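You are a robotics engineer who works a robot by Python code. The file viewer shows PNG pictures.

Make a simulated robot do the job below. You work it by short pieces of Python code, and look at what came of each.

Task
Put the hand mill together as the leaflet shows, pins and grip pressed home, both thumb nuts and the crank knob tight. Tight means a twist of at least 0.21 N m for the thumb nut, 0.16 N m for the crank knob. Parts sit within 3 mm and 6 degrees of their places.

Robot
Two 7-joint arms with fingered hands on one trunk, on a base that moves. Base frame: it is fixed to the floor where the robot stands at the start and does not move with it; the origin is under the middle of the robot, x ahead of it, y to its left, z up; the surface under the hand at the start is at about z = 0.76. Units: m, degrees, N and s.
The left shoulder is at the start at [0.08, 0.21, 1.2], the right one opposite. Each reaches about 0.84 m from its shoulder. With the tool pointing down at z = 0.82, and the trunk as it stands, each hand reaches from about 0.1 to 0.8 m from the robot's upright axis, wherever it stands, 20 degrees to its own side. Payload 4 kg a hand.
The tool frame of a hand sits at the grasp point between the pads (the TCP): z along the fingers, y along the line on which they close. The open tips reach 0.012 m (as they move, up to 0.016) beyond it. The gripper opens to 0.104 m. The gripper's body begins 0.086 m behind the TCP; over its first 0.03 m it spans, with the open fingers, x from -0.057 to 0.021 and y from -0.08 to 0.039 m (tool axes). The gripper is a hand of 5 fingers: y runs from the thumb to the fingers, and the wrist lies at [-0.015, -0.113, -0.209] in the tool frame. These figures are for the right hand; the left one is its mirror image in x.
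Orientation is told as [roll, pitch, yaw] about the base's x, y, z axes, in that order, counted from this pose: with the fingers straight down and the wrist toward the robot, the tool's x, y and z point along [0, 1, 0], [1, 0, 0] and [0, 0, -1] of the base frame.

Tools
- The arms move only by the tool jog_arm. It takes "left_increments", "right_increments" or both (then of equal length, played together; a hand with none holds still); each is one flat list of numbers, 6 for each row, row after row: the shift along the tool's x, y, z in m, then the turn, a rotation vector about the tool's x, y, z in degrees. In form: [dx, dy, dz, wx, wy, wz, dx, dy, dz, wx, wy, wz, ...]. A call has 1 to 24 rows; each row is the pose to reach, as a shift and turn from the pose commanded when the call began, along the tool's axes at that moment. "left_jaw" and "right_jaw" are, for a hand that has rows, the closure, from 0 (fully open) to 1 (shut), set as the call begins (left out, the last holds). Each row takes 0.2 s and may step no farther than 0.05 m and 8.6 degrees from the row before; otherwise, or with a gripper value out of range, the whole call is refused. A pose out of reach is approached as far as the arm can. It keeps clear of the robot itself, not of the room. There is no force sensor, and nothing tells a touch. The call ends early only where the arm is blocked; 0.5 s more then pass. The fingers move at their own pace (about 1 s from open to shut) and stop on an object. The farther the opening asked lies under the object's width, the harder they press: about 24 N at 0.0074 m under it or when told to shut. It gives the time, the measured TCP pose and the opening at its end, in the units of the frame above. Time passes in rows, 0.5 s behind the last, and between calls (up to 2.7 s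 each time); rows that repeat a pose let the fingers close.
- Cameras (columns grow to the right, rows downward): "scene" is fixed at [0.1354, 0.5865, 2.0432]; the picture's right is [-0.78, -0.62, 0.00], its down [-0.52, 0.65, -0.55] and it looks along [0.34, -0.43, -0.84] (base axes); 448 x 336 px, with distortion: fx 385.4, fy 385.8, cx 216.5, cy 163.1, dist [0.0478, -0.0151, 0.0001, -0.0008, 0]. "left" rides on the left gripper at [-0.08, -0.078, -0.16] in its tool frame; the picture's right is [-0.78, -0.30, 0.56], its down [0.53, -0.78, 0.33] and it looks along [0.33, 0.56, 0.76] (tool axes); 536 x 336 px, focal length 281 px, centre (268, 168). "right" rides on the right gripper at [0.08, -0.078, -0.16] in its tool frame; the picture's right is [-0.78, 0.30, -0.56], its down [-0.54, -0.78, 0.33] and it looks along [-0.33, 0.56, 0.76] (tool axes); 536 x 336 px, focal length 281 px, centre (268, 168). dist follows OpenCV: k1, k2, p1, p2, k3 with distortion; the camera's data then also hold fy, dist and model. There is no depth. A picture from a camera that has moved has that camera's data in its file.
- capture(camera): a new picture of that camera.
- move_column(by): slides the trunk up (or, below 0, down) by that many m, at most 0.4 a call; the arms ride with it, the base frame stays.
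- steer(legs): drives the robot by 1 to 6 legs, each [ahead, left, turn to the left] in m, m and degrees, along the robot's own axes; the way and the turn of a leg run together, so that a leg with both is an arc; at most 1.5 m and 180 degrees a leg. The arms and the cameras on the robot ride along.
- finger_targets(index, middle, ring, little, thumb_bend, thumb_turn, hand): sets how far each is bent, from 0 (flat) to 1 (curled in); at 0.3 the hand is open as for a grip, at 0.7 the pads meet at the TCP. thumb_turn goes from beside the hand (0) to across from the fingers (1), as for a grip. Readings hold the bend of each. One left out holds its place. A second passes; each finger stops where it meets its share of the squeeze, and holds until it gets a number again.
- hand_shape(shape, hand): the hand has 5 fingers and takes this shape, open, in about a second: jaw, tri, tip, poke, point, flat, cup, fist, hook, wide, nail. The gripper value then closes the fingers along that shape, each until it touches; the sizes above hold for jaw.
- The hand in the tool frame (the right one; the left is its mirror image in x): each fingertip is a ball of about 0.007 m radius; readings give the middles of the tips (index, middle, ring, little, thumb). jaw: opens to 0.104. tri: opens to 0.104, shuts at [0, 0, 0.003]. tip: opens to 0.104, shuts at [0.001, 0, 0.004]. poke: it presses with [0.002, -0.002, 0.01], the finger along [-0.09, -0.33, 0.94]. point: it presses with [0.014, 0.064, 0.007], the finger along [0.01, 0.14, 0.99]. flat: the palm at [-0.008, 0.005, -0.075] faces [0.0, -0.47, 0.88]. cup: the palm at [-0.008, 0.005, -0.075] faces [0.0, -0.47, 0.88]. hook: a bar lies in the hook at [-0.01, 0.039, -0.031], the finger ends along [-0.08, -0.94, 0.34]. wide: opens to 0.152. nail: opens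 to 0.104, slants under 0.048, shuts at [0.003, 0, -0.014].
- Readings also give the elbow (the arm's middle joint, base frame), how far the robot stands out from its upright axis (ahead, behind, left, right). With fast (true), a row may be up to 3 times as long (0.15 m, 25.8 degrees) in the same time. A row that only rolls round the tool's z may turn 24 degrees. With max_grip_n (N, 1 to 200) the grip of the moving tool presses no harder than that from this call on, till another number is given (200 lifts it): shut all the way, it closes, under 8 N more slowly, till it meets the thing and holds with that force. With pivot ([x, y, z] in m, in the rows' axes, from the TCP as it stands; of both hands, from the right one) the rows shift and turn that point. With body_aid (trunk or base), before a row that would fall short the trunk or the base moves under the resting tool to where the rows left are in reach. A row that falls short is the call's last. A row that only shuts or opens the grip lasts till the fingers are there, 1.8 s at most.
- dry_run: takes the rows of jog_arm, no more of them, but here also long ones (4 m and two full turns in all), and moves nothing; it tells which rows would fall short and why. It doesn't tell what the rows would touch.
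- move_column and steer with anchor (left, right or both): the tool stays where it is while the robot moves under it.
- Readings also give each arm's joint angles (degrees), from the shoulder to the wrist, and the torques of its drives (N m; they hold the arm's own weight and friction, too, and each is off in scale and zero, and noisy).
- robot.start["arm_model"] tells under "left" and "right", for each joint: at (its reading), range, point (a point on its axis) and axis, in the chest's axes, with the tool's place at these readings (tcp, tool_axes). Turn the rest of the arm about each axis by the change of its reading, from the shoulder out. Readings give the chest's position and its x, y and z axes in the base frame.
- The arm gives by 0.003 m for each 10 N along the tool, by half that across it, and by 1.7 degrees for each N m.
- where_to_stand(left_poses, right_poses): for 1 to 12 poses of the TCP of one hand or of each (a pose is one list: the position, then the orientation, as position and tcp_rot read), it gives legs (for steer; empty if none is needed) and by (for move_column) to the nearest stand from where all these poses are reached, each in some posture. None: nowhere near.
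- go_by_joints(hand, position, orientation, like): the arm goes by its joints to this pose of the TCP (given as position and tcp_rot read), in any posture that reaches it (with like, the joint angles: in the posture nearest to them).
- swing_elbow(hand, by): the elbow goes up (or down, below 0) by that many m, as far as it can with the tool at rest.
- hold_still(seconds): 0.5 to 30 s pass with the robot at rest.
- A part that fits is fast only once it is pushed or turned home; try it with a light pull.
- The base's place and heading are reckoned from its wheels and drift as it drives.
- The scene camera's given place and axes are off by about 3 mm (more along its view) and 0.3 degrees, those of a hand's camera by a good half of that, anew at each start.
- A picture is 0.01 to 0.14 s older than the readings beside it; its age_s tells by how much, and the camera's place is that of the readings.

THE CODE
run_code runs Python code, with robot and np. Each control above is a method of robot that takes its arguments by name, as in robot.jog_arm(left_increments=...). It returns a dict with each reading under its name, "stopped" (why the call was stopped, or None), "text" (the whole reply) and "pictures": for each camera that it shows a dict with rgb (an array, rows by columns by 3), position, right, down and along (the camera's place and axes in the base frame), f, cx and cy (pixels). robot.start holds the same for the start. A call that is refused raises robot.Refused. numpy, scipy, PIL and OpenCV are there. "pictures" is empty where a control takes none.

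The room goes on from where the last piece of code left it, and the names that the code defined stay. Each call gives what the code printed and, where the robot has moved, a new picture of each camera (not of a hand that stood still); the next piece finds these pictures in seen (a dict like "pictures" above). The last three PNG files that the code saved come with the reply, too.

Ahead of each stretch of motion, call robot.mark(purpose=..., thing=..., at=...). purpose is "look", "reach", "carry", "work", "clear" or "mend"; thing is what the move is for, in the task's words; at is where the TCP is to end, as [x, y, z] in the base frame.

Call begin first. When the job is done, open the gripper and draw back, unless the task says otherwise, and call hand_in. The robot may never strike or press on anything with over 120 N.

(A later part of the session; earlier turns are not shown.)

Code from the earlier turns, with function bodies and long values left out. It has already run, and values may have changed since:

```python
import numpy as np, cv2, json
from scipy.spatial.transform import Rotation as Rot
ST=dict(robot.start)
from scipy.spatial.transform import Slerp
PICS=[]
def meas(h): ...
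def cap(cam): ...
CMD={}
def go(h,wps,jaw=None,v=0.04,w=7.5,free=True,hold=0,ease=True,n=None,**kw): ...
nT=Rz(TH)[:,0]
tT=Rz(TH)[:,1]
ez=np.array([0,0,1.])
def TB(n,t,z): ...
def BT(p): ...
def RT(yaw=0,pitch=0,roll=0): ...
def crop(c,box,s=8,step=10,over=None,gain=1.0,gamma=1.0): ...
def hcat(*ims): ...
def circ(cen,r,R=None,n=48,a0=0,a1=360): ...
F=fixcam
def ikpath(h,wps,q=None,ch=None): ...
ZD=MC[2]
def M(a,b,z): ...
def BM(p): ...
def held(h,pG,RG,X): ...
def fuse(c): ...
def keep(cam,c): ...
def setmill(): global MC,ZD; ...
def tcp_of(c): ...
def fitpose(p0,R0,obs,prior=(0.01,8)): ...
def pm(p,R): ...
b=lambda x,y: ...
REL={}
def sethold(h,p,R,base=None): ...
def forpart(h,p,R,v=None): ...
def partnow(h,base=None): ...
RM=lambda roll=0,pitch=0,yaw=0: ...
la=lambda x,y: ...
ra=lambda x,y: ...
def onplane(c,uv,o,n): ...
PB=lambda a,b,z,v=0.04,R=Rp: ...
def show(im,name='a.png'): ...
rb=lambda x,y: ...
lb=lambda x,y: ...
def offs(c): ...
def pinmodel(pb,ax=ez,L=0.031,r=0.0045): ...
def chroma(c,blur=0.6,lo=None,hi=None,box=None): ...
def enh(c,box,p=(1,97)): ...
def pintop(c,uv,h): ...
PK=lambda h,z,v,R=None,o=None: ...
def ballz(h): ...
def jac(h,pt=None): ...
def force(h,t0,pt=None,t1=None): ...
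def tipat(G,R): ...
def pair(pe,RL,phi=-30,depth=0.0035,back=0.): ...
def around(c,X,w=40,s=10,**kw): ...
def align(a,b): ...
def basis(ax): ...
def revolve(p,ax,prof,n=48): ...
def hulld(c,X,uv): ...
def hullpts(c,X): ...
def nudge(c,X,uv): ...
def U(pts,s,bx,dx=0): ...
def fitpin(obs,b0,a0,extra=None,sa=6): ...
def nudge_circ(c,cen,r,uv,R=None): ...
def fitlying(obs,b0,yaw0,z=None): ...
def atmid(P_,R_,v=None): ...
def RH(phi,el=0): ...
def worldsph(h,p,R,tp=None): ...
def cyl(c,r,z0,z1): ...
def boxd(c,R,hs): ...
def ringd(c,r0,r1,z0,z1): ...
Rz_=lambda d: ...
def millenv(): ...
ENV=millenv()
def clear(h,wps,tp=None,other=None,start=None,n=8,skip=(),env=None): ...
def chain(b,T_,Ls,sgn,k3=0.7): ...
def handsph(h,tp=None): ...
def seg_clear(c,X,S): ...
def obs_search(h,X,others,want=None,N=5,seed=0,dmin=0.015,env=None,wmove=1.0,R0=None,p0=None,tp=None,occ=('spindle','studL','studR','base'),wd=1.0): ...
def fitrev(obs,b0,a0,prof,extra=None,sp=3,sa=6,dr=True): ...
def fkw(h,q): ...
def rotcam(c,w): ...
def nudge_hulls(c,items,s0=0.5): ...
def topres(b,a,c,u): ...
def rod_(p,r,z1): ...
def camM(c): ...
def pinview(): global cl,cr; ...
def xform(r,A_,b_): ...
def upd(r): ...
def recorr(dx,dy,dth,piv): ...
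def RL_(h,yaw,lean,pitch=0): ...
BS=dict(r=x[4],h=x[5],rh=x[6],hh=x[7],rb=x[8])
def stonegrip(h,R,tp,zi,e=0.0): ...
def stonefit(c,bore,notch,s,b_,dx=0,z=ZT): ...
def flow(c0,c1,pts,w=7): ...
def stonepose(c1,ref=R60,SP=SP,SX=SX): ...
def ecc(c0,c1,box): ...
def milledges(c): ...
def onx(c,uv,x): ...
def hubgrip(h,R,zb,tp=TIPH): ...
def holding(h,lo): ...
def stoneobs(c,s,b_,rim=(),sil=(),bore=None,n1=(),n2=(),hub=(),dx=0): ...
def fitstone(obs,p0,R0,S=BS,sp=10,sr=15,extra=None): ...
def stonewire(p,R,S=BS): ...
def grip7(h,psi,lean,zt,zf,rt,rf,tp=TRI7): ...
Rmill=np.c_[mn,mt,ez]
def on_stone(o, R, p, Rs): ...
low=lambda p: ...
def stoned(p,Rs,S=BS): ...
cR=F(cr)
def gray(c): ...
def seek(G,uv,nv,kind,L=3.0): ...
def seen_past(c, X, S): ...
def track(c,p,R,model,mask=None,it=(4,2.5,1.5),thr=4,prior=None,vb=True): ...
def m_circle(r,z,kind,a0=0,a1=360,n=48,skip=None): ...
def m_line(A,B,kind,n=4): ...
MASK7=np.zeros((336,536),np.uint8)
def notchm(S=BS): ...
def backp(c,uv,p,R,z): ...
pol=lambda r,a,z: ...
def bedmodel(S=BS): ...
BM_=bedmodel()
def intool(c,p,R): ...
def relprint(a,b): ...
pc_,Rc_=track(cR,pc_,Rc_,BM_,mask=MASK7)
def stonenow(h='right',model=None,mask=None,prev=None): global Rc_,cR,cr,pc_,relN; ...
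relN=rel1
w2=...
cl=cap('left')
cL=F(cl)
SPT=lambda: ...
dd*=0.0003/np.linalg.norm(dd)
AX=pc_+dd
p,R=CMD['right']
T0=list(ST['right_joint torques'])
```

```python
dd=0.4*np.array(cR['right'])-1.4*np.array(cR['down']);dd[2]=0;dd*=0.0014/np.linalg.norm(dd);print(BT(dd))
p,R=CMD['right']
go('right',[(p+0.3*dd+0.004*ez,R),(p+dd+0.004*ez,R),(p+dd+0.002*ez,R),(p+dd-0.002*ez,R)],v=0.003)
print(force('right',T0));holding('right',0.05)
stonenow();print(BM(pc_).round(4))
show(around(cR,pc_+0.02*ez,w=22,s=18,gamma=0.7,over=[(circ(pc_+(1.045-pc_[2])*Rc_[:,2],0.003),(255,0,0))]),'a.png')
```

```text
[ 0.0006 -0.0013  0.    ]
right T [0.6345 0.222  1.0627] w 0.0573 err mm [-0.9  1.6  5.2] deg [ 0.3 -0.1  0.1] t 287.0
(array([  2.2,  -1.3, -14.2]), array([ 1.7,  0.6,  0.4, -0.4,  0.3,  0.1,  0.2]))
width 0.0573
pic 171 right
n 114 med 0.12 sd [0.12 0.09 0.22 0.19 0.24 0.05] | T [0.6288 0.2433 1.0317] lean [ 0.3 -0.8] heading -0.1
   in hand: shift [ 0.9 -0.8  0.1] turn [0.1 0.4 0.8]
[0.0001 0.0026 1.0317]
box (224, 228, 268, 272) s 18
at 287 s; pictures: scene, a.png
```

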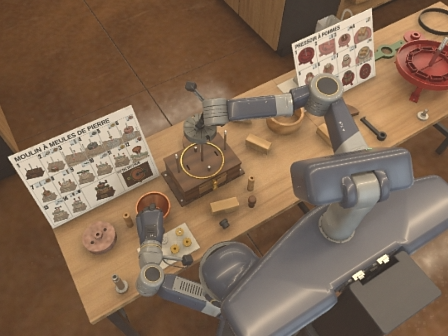

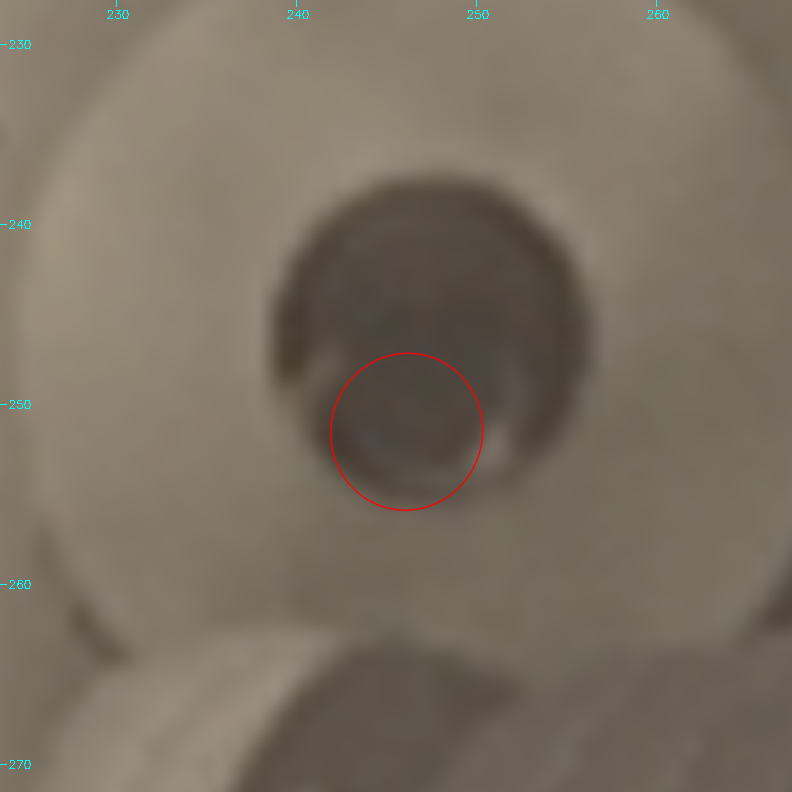

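```python
def rows(h,P,jaw=None,**kw):
    """one row per pose"""
    p0,R0=CMD[h];inc=[]
    for p,R in P: inc+=list(R0.T@(p-p0))+list(np.degrees(Rot.from_matrix(R0.T@R).as_rotvec()))
    a={h+'_increments':[float(x) for x in inc]}
    if jaw is not None: a[h+'_jaw']=float(jaw)
    r=upd(robot.jog_arm(**a,**kw));CMD[h]=(np.array(P[-1][0]),P[-1][1])
    p,R=meas(h);print(h,'T',BT(p).round(4),'w',ST[h+'_width'],'err',(BT(p-CMD[h][0])*1000).round(1),'stopped',r['stopped'],'t',ST['t']);return r
eR=np.array(cR['right'])*[1,1,0];eR/=np.linalg.norm(eR);eU=np.cross(ez,eR)
p,R=CMD['right'];c0=p-dd+0.0007*eR+0.0008*eU
P=[(c0+0.005*ez,R),(c0+0.0095*ez,R),(c0+0.0095*ez,R)]
for k in range(12):
    a=2*np.pi*k/6;P.append((c0+(0.0085-0.00035*k)*ez+min(0.0004+0.0002*k,0.0012)*(np.cos(a)*eR+np.sin(a)*eU),R))
P+=[(c0+0.002*ez,R),(c0-0.001*ez,R)]
rows('right',P)
print(force('right',T0));holding('right',0.05)
stonenow();print(BM(pc_).round(4))
show(around(cR,pc_+0.02*ez,w=22,s=18,gamma=0.7,over=[(circ(pc_+(1.045-pc_[2])*Rc_[:,2],0.003),(255,0,0))]),'a.png')
```

```text
right T [0.6352 0.222  1.0554] w 0.0565 err [ 0.7  1.4 -2.3] stopped None t 291.2
(array([-1. , -0.2,  0.7]), array([-0.1, -0.5,  0.1,  0.3, -0. , -0. ,  0. ]))
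width 0.0565
pic 172 right
n 116 med 0.12 sd [0.11 0.09 0.21 0.2  0.22 0.05] | T [0.6286 0.2419 1.0232] lean [ 0.9 -0.2] heading 1.0
   in hand: shift [-1.5  0.6  0.4] turn [ 0.6 -0.5 -0.8]
[-0.0001  0.0012  1.0232]
box (226, 228, 270, 272) s 18
at 291 s; pictures: scene, right, a.png
```

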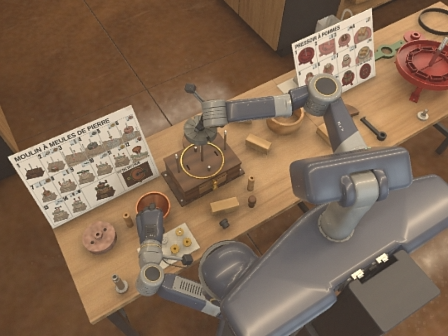

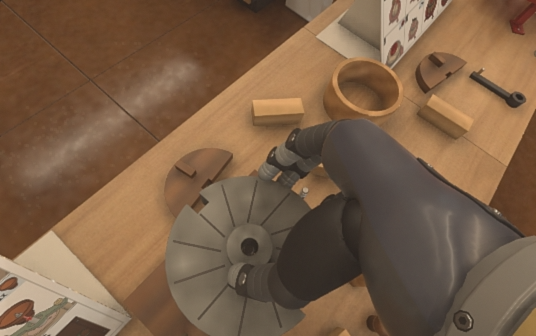

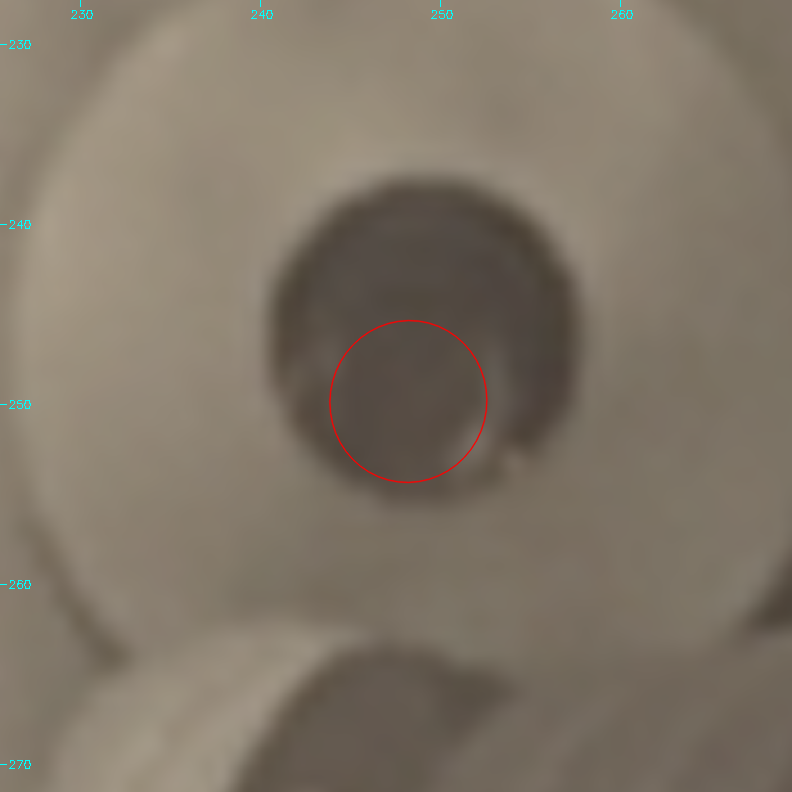

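```python
p,R=CMD['right'];dl=0.0002*nT+0.0005*tT
dz=0.882-pc_[2]-0.001
clear('right',[(p+dl+dz*ez,R)],n=12,skip=('spindle',))
go('right',[(p+dl-0.03*ez,R,0.012),(p+dl+dz*ez,R)],v=0.018)
print(force('right',T0));holding('right',0.05)
stonenow();print(BM(pc_).round(4))
cl=cap('left');cL=F(cl)
show(crop(cR,(150,140,340,336),s=6,step=20,over=milledges(cR)[3:]+stonewire(pc_,Rc_)[4:]),'a.png')
show(crop(cL,(350,50,510,180),s=10,step=20,over=stonewire(pc_,Rc_)[4:]),'b.png')
```

```text
right {'studR': (9, np.float64(0.83), 23)}
right T [0.6354 0.2218 0.9182] w 0.0535 err mm [0.7 0.7 2.7] deg [-0.4 -0.3  0.2] t 293.7
(array([-1.6, -2. , -8. ]), array([-0.4,  0.5,  0.5, -1.2,  0.1, -0. , -0.1]))
width 0.0535
pic 173 right
n 94 med 0.13 sd [0.11 0.11 0.2  0.25 0.23 0.06] | T [0.6279 0.241  0.8863] lean [ 2.2 -0.3] heading 0.8
   in hand: shift [-1.2  0.4 -1.1] turn [ 0.5 -1.6  0.8]
[-0.0008  0.0003  0.8863]
pic 174 left
at 294 s; pictures: scene, right, a.png, b.png
```

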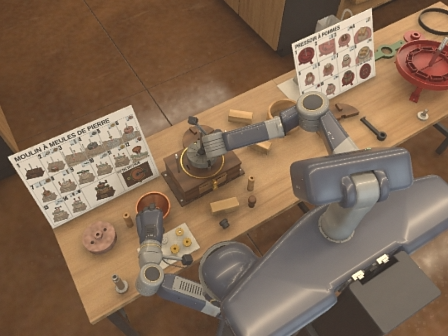

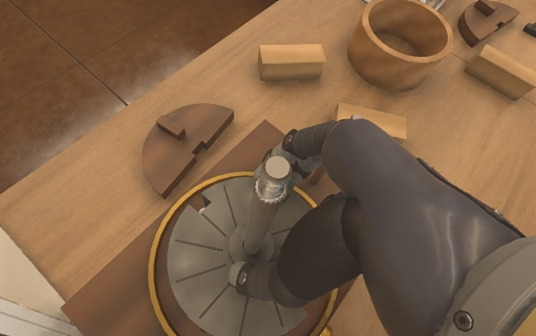

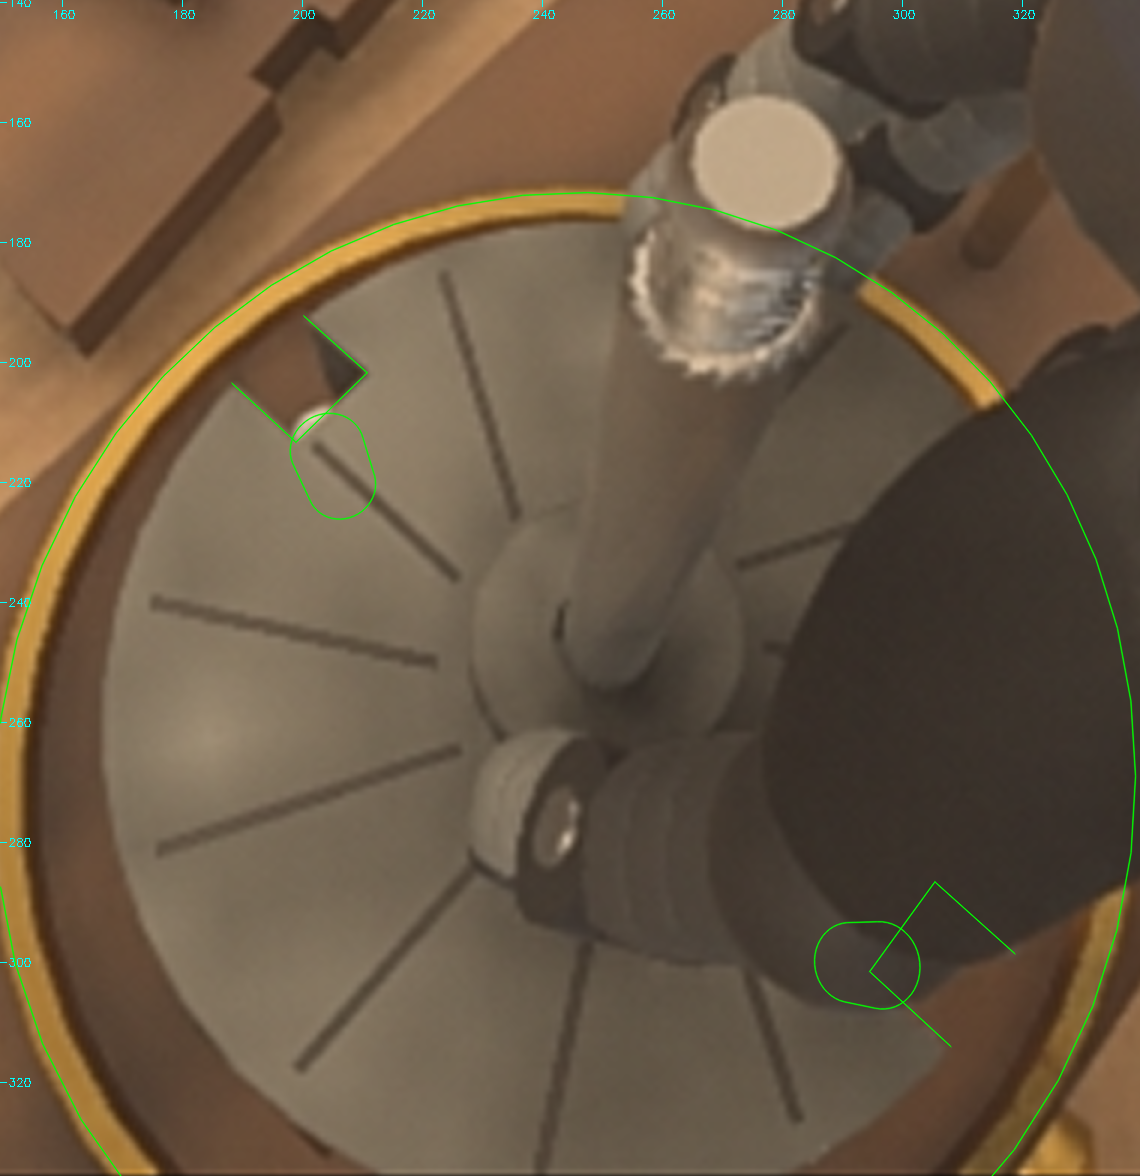

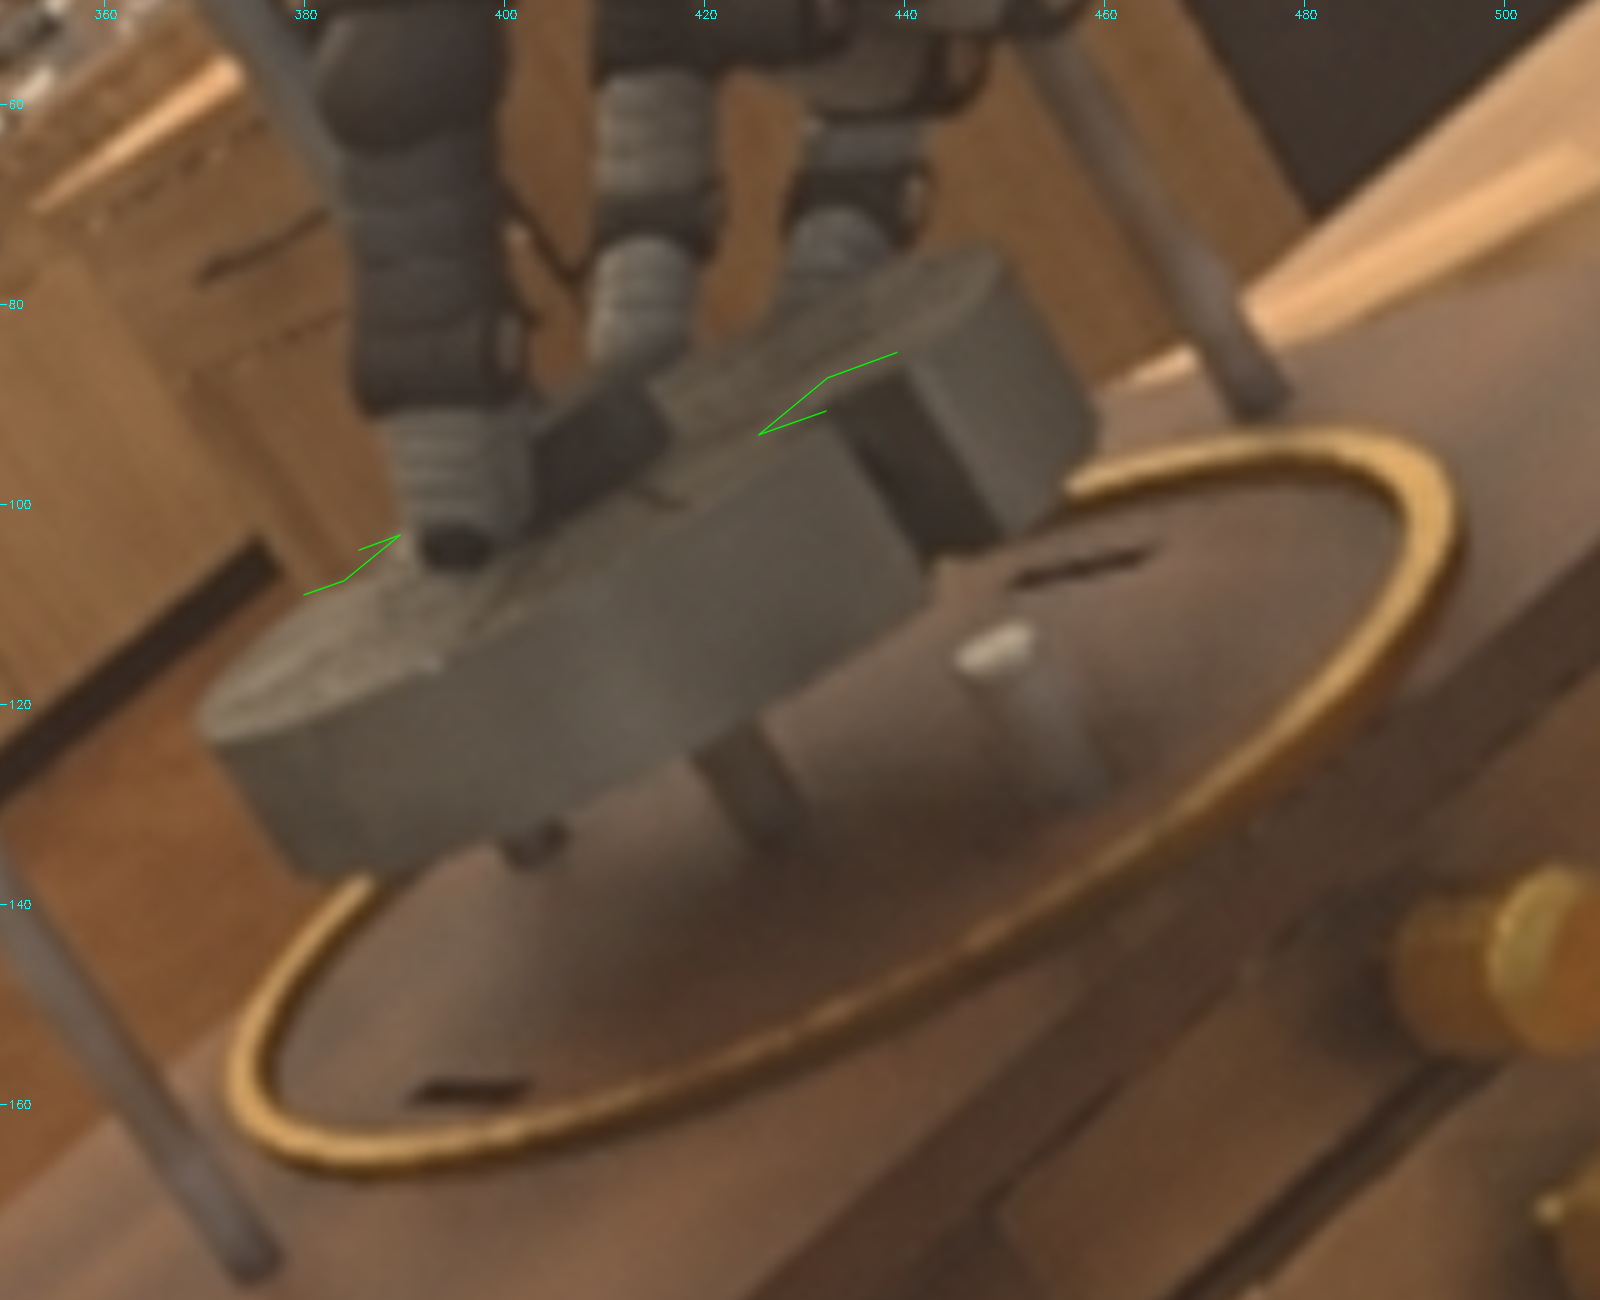

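```python
p,R=CMD['right']
A=Rot.from_rotvec(np.radians(-1.2)*tT).as_matrix();piv=pc_+0.018*ez
print('lean after',np.degrees(BT(A@Rc_[:,2]))[:2].round(1))
p1=piv+A@(p-piv)-0.0009*nT;R1=A@R
z0=p[2]
go('right',[(p1-0.002*ez,R1),(p1-0.015*ez,R1)],v=0.004)
f_=force('right',T0);print(f_);holding('right',0.045)
stonenow();print(BM(pc_).round(4))
cl=cap('left');cL=F(cl)
show(hcat(crop(cR,(150,140,340,336),s=4,step=20,over=stonewire(pc_,Rc_)[4:]),crop(cL,(350,50,510,180),s=7,step=20)),'a.png')
```

```text
lean after [ 1.  -0.3]
right T [0.6341 0.2228 0.9065] w 0.0535 err mm [0.5 1.6 5.4] deg [-0.5 -0.5  0.3] t 294.9
(array([ -0.8,  -2.4, -15.6]), array([ 1.6,  1.8,  0.3, -0.6,  0.3,  0.1,  0.1]))
width 0.0535
pic 175 right
n 101 med 0.12 sd [0.11 0.09 0.22 0.23 0.25 0.06] | T [0.6281 0.2425 0.8735] lean [ 2.6 -2. ] heading -0.6
   in hand: shift [ 0.9 -0.5  0.9] turn [ 1.2 -0.7  2.5]
[-0.0006  0.0019  0.8735]
pic 176 left
at 295 s; pictures: scene, right, a.png
```

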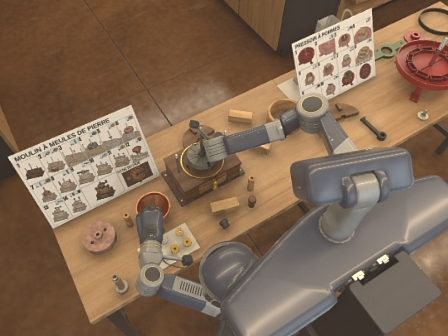

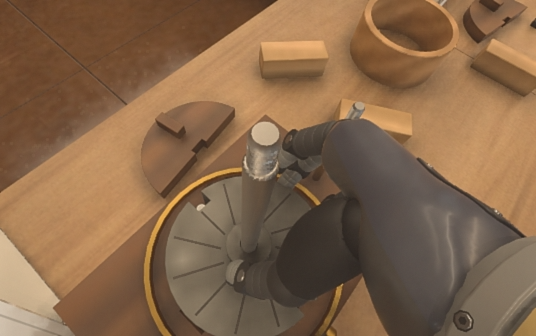

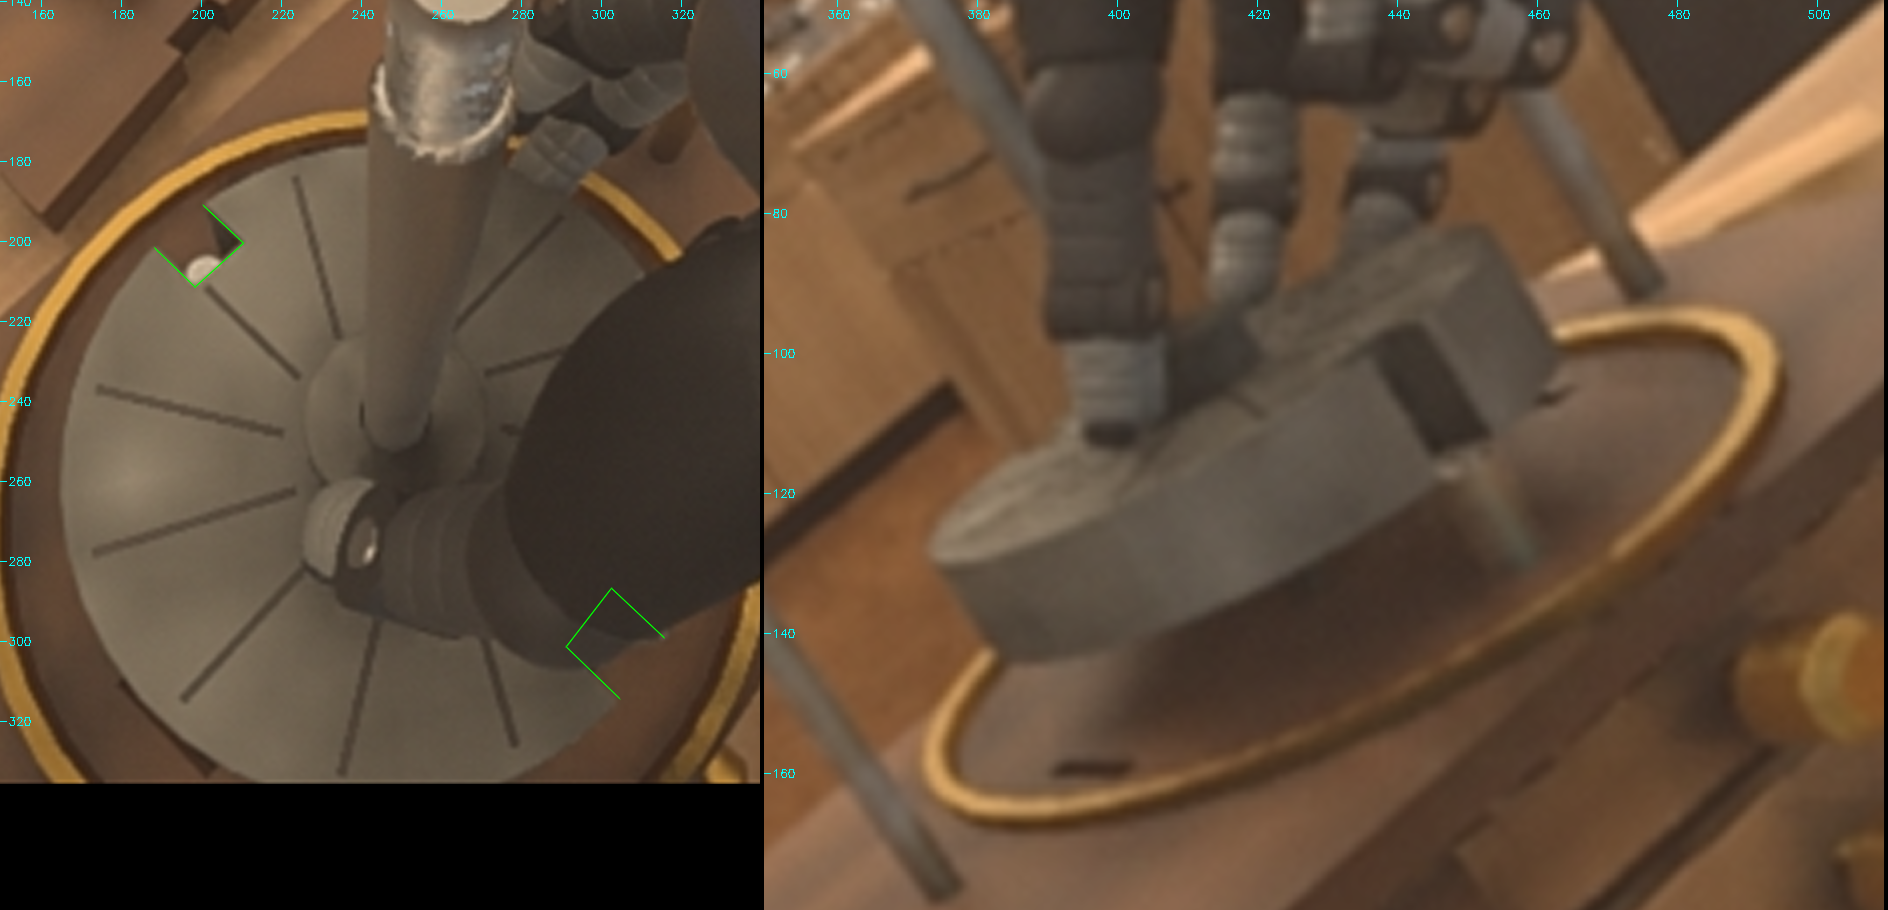

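```python
for k in (172,173,175):
    c=F(PICS[k]);pt,Rt=tcp_of(c);q,Q=track(c,pt+Rt@relN[0],Rt@relN[1],BM_,mask=MASK7,vb=False);tp=np.array(c['right_tips'])
    print(k,(((pt+tp[[0,1,4]]@Rt.T-q)@Q)*1000).round(1).tolist())
    if k==173: r173=intool(c,q,Q)
relA=((r173[0]+relN[0])/2,Slerp([0,1],Rot.from_matrix([r173[1],relN[1]]))(0.5).as_matrix())
REL['right']=relA
AXM=M(0.0001,0.0009,0)
tg=forpart('right',AXM+0.879*ez,Rz_(0.2)@Rmill)
p,R=CMD['right'];print(BT(tg[0]-p)*1000,BT(np.degrees(Rot.from_matrix(tg[1]@R.T).as_rotvec())))
go('right',[tg],v=0.004)
f_=force('right',T0);print(f_);holding('right',0.045)
stonenow();print(BM(pc_).round(4))
cl=cap('left');cL=F(cl)
show(hcat(crop(cR,(180,175,240,235),s=12,step=20,over=stonewire(pc_,Rc_)[4:]+[circ(pc_+Rc_@[0.0496,0,0]*[1,1,0]-(pc_[2]-0.8756)*ez,0.005)]),crop(cL,(420,85,480,145),s=14,step=20,gamma=0.7)),'a.png')
```

```text
172 [[27.4, -52.2, 26.3], [13.4, -58.2, 18.7], [-7.9, 15.1, 35.2]]
173 [[28.1, -46.6, 29.3], [13.1, -58.5, 17.9], [-7.8, 15.7, 34.7]]
175 [[27.5, -45.9, 31.7], [13.2, -58.6, 20.2], [-7.6, 16.4, 35.0]]
[-0.1746  1.2128  9.7677] [-1.618  -2.0666  0.9775]
right T [0.6339 0.2217 0.9078] w 0.0537 err mm [ 0.3 -0.8 -3.8] deg [ 0.1  0.4 -0.1] t 295.9
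(array([-5.9, -3. ,  2.7]), array([ 0.7, -0. ,  1.4, -1.1,  0.2,  0. ,  0. ]))
width 0.0537
pic 177 right
n 94 med 0.13 sd [0.13 0.11 0.27 0.27 0.26 0.06] | T [0.6281 0.2405 0.8752] lean [ 2.5 -0.4] heading -0.3
   in hand: shift [-0.4  0.2 -0.3] turn [-0.1 -1.2  0.3]
[-0.0006 -0.0002  0.8752]
pic 178 left
at 296 s; pictures: scene, a.png
```

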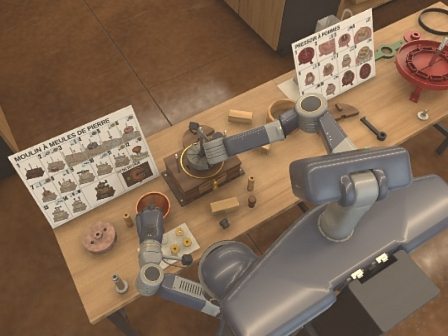

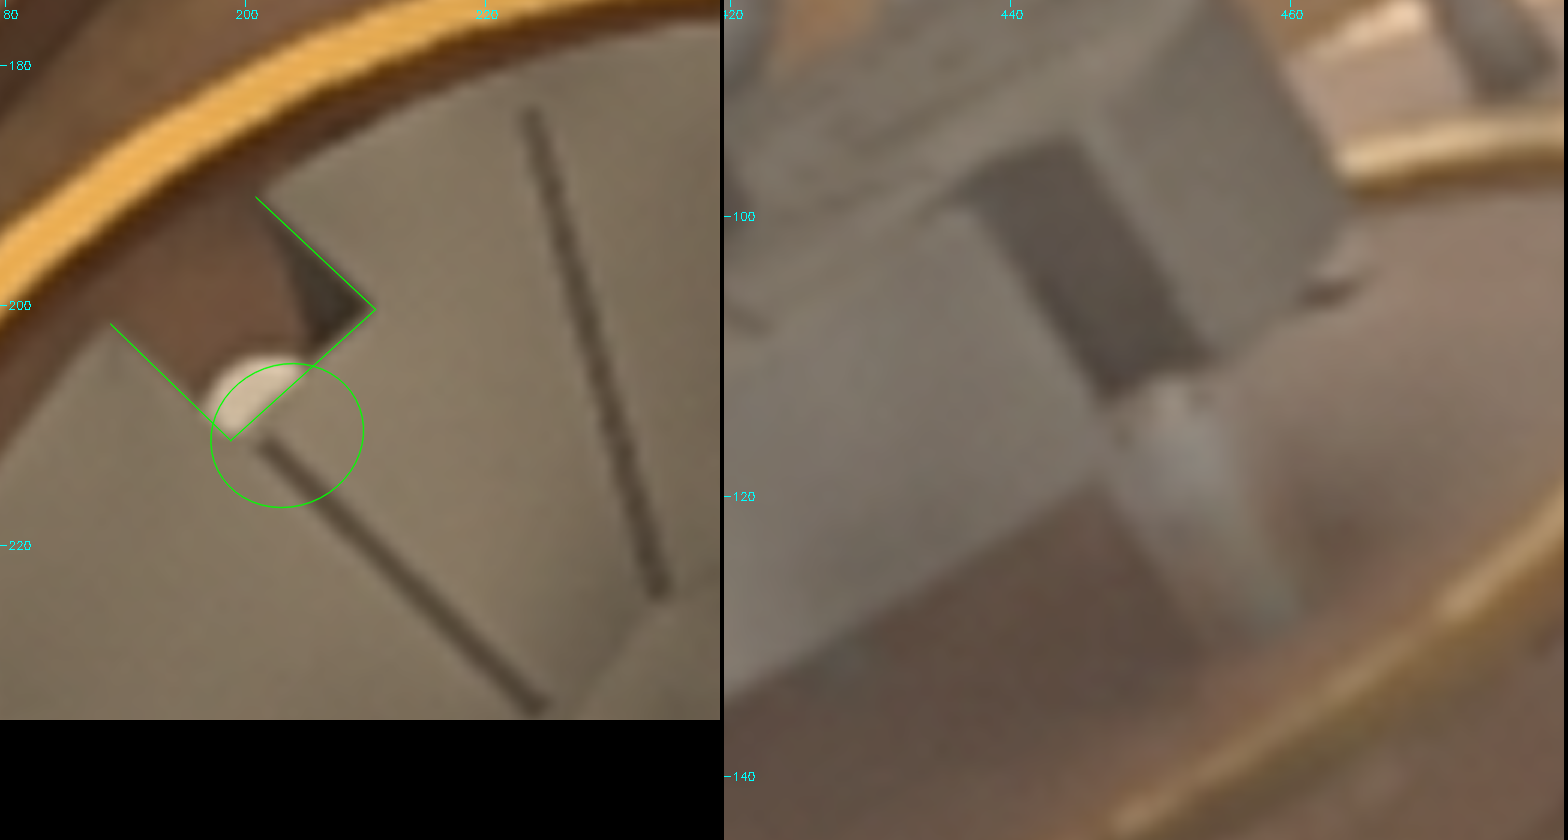

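```python
print(ST['right_bend'],ST['right_fingertips'])
upd(robot.finger_targets(index=0.40,hand='right'))
print(ST['right_bend'],ST['right_fingertips'],ST['right_width']);print(force('right',T0))
stonenow();print(BM(pc_).round(4))
cl=cap('left');cL=F(cl)
show(hcat(crop(cR,(150,140,340,336),s=4,step=20,over=stonewire(pc_,Rc_)[4:]),crop(cL,(350,50,510,180),s=7,step=20)),'a.png')
```

```text
[0.49, 0.44, 1.0, 1.0, 0.53, 0.99] [[0.0091, 0.0331, 0.0047], [-0.0108, 0.041, 0.0042], [-0.025, -0.0041, -0.0659], [-0.0372, -0.0058, -0.0712], [0.0014, -0.0364, 0.0041]]
[0.4, 0.42, 1.0, 1.0, 0.54, 0.99] [[0.0114, 0.046, 0.0037], [-0.0093, 0.0439, 0.0043], [-0.025, -0.0041, -0.0659], [-0.0372, -0.0058, -0.0712], [0.0021, -0.0331, 0.0033]] 0.0653
(array([-2.9, -6. ,  0.2]), array([ 0.5,  0.1,  1. , -0.8,  0.2,  0. ,  0.1]))
pic 179 right
n 98 med 0.11 sd [0.12 0.11 0.24 0.26 0.27 0.07] | T [0.6288 0.2416 0.8749] lean [ 1.6 -1.3] heading 1.1
   in hand: shift [0.5 2.8 0.7] turn [ 1.   1.1 -0.8]
[0.0001 0.0009 0.8749]
pic 180 left
at 297 s; pictures: scene, right, a.png
```

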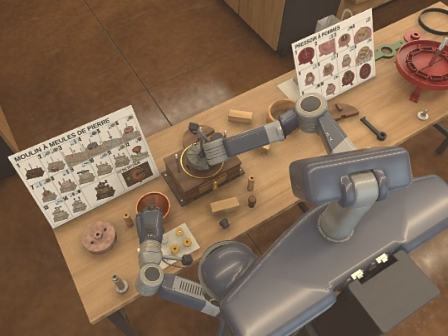

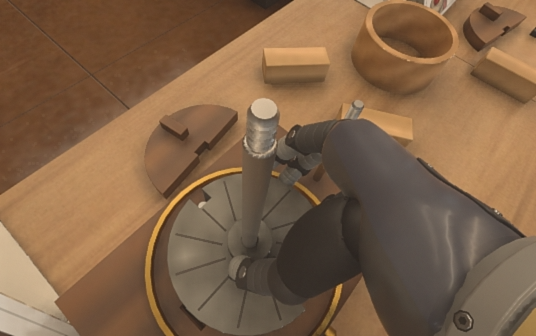

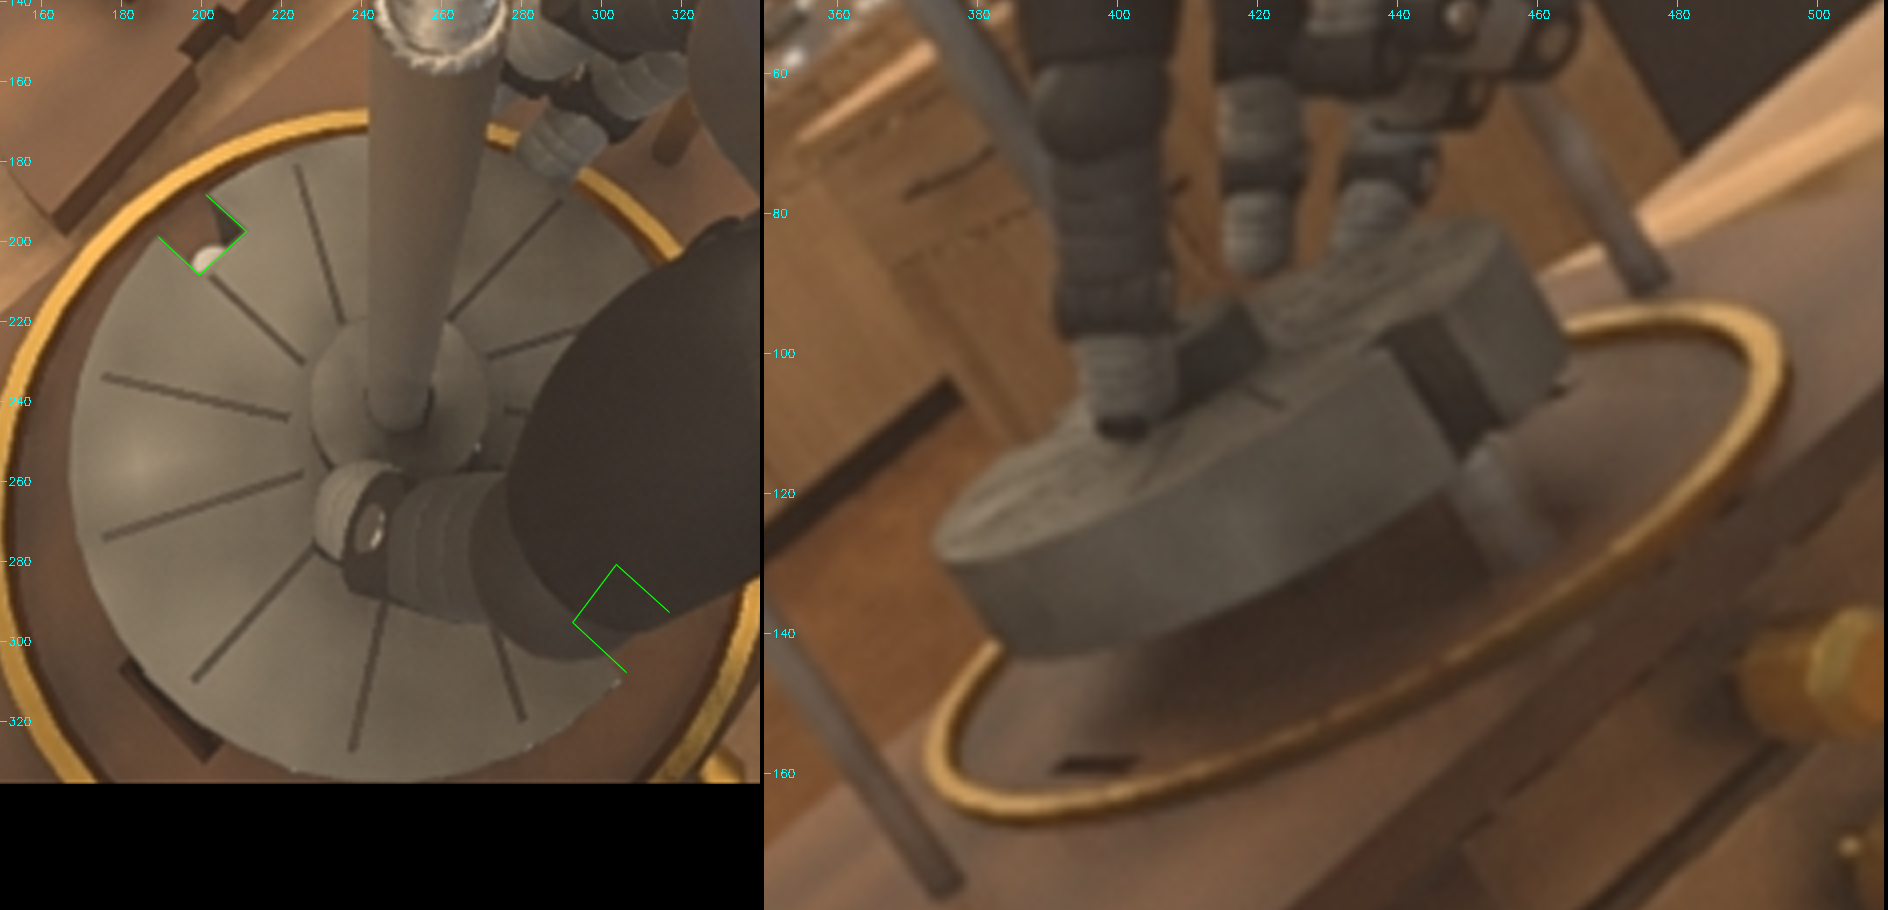

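```python
p,R=CMD['right']
go('right',[(p+0.001*tT-0.011*ez,R)],v=0.004)
f_=force('right',T0);print(f_)
stonenow();print(BM(pc_).round(4))
if pc_[2]<0.871:
    p,R=CMD['right'];go('right',[(p-(pc_[2]-ZD+0.003)*ez,R)],v=0.005);print(force('right',T0));stonenow();print(BM(pc_).round(4))
cl=cap('left');cL=F(cl)
show(hcat(crop(cR,(150,140,340,336),s=4,step=20,over=stonewire(pc_,Rc_)[4:]),crop(cL,(350,50,510,180),s=7,step=20)),'a.png')
```

```text
right T [0.6312 0.2248 0.8973] w 0.0643 err mm [-2.3  1.4 -2.8] deg [0.1 0.4 0.2] t 297.9
(array([-2. , -5.3, -0.2]), array([ 0.2,  0.8,  0.9, -1.2,  0.2,  0. , -0. ]))
pic 181 right
n 98 med 0.13 sd [0.14 0.1  0.25 0.26 0.3  0.07] | T [0.6275 0.2408 0.8632] lean [ 2.  -1.2] heading 1.3
   in hand: shift [-0.2  0.2  0.2] turn [ 0.1 -0.4 -0.2]
[-0.0012  0.0001  0.8632]
right T [0.6323 0.2247 0.8882] w 0.065 err mm [-1.   1.1  1.1] deg [-0.   0.1  0. ] t 299.0
(array([-0.8, -4.7, -7.3]), array([ 0.4,  1. ,  1.3, -1.5,  0.3,  0. , -0.1]))
pic 182 right
n 98 med 0.12 sd [0.12 0.1  0.22 0.27 0.28 0.07] | T [0.629  0.241  0.8546] lean [ 0.5 -0.3] heading 1.5
   in hand: shift [ 0.4  0.1 -0.1] turn [-0.8  0.7 -0.8]
[0.0003 0.0003 0.8546]
pic 183 left
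at 299 s; pictures: scene, right, a.png
```

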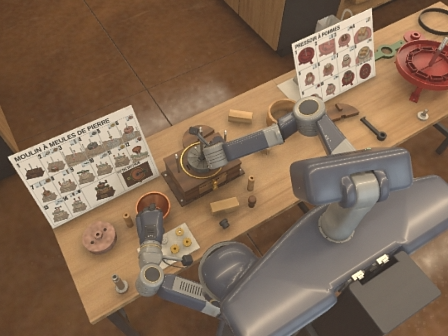

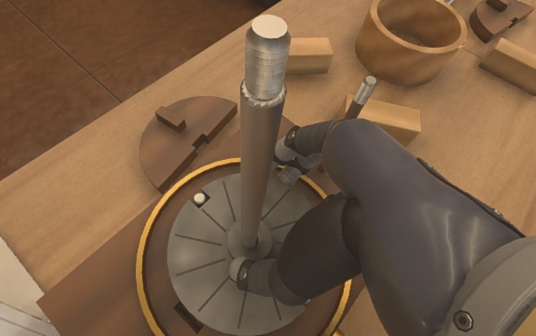

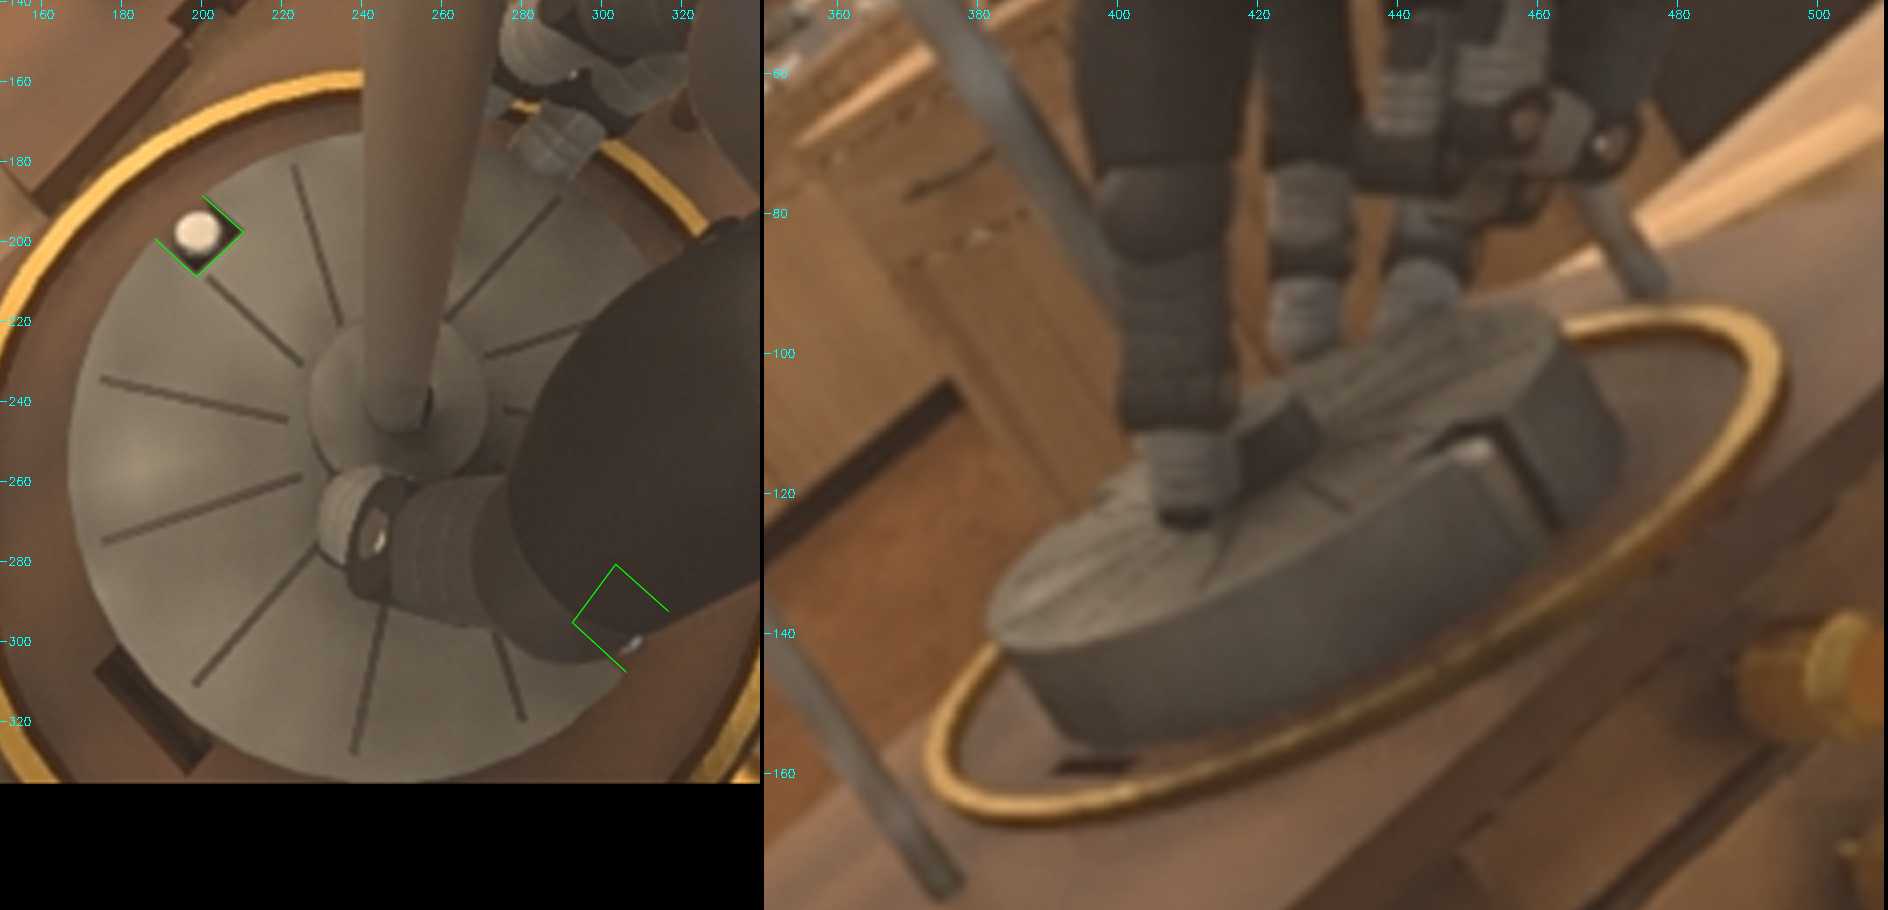

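```python
ENV['bed']=stoned(M(0,0,ZD+0.0005),np.eye(3))
p,R=CMD['right']
tpo=np.array([[0.0089,0.0471,0.0042],[-0.0092,0.047,0.0036],[-0.0258,-0.0071,-0.0545],[-0.0361,-0.0083,-0.0624],[-0.0002,-0.0471,0.0025]])
back=-R[:,2]*[1,1,0];back/=np.linalg.norm(back);print(BT(back),BT(R[:,0]),BT(R[:,1]))
side=-R[:,0]*[1,1,0];side/=np.linalg.norm(side)
w=[(p+0.012*ez+0.002*side,R),(p+0.05*ez+0.02*side,R),(p+0.10*ez+0.06*side,R),(TB(0.50,0.06,1.03),RL_('right',-35,15,0)),(TB(0.52,-0.10,0.98),RT(0,-10))]
for i in range(len(w)): clear('right',[w[i]],tp=tpo,start=(w[i-1] if i else None))
ikpath('right',w)
c167=F(PICS[167]);c168=F(PICS[168])
show(hcat(crop(c167,(165,30,320,185),s=6,step=20),crop(F(PICS[183]),(0,0,536,336),s=1.7,step=50)),'a.png')
```

```text
[-0.8108 -0.5853  0.    ] [0.8247 0.3047 0.4765] [ 0.4023 -0.9082 -0.1155]
right {'bed': (2, np.float64(0.12), 27), 'studR': (10, np.float64(1.0), 23), 'ring': (15, np.float64(0.12), 27), 'base': (15, np.float64(0.12), 27), 'spindle': (16, np.float64(0.12), 45)}
right {'studR': (9, np.float64(0.38), 23), 'bed': (9, np.float64(0.12), 27), 'spindle': (17, np.float64(0.12), 51), 'ring': (28, np.float64(0.12), 27)}
right {'studR': (11, np.float64(0.12), 25), 'spindle': (28, np.float64(0.12), 51)}
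right {}
right {}
right [0.6312 0.223  0.8992] [  6.  71. -90.  74.  32. -92. 147.] err 0.0 0.0 elbow [ 0.4  -0.02  1.11]
right [0.6144 0.2167 0.9372] [  8.  71. -84.  81.  31. -99. 145.] err 0.0 0.0 elbow [ 0.4  -0.03  1.1 ]
right [0.5768 0.2029 0.9872] [  13.   84.  -90.   93.   46. -103.  154.] err 0.0 0.0 elbow [ 0.41 -0.06  1.17]
right [0.5  0.06 1.03] [ 52.  96. -87. 122.  57. -88. 112.] err 0.0 0.0 elbow [ 0.29 -0.22  1.23]
right [ 0.52 -0.1   0.98] [ 87.  70. -86. 114.  52. -59.  29.] err 0.0 0.0 elbow [ 0.11 -0.26  1.1 ]
at 299 s; pictures: a.png
```

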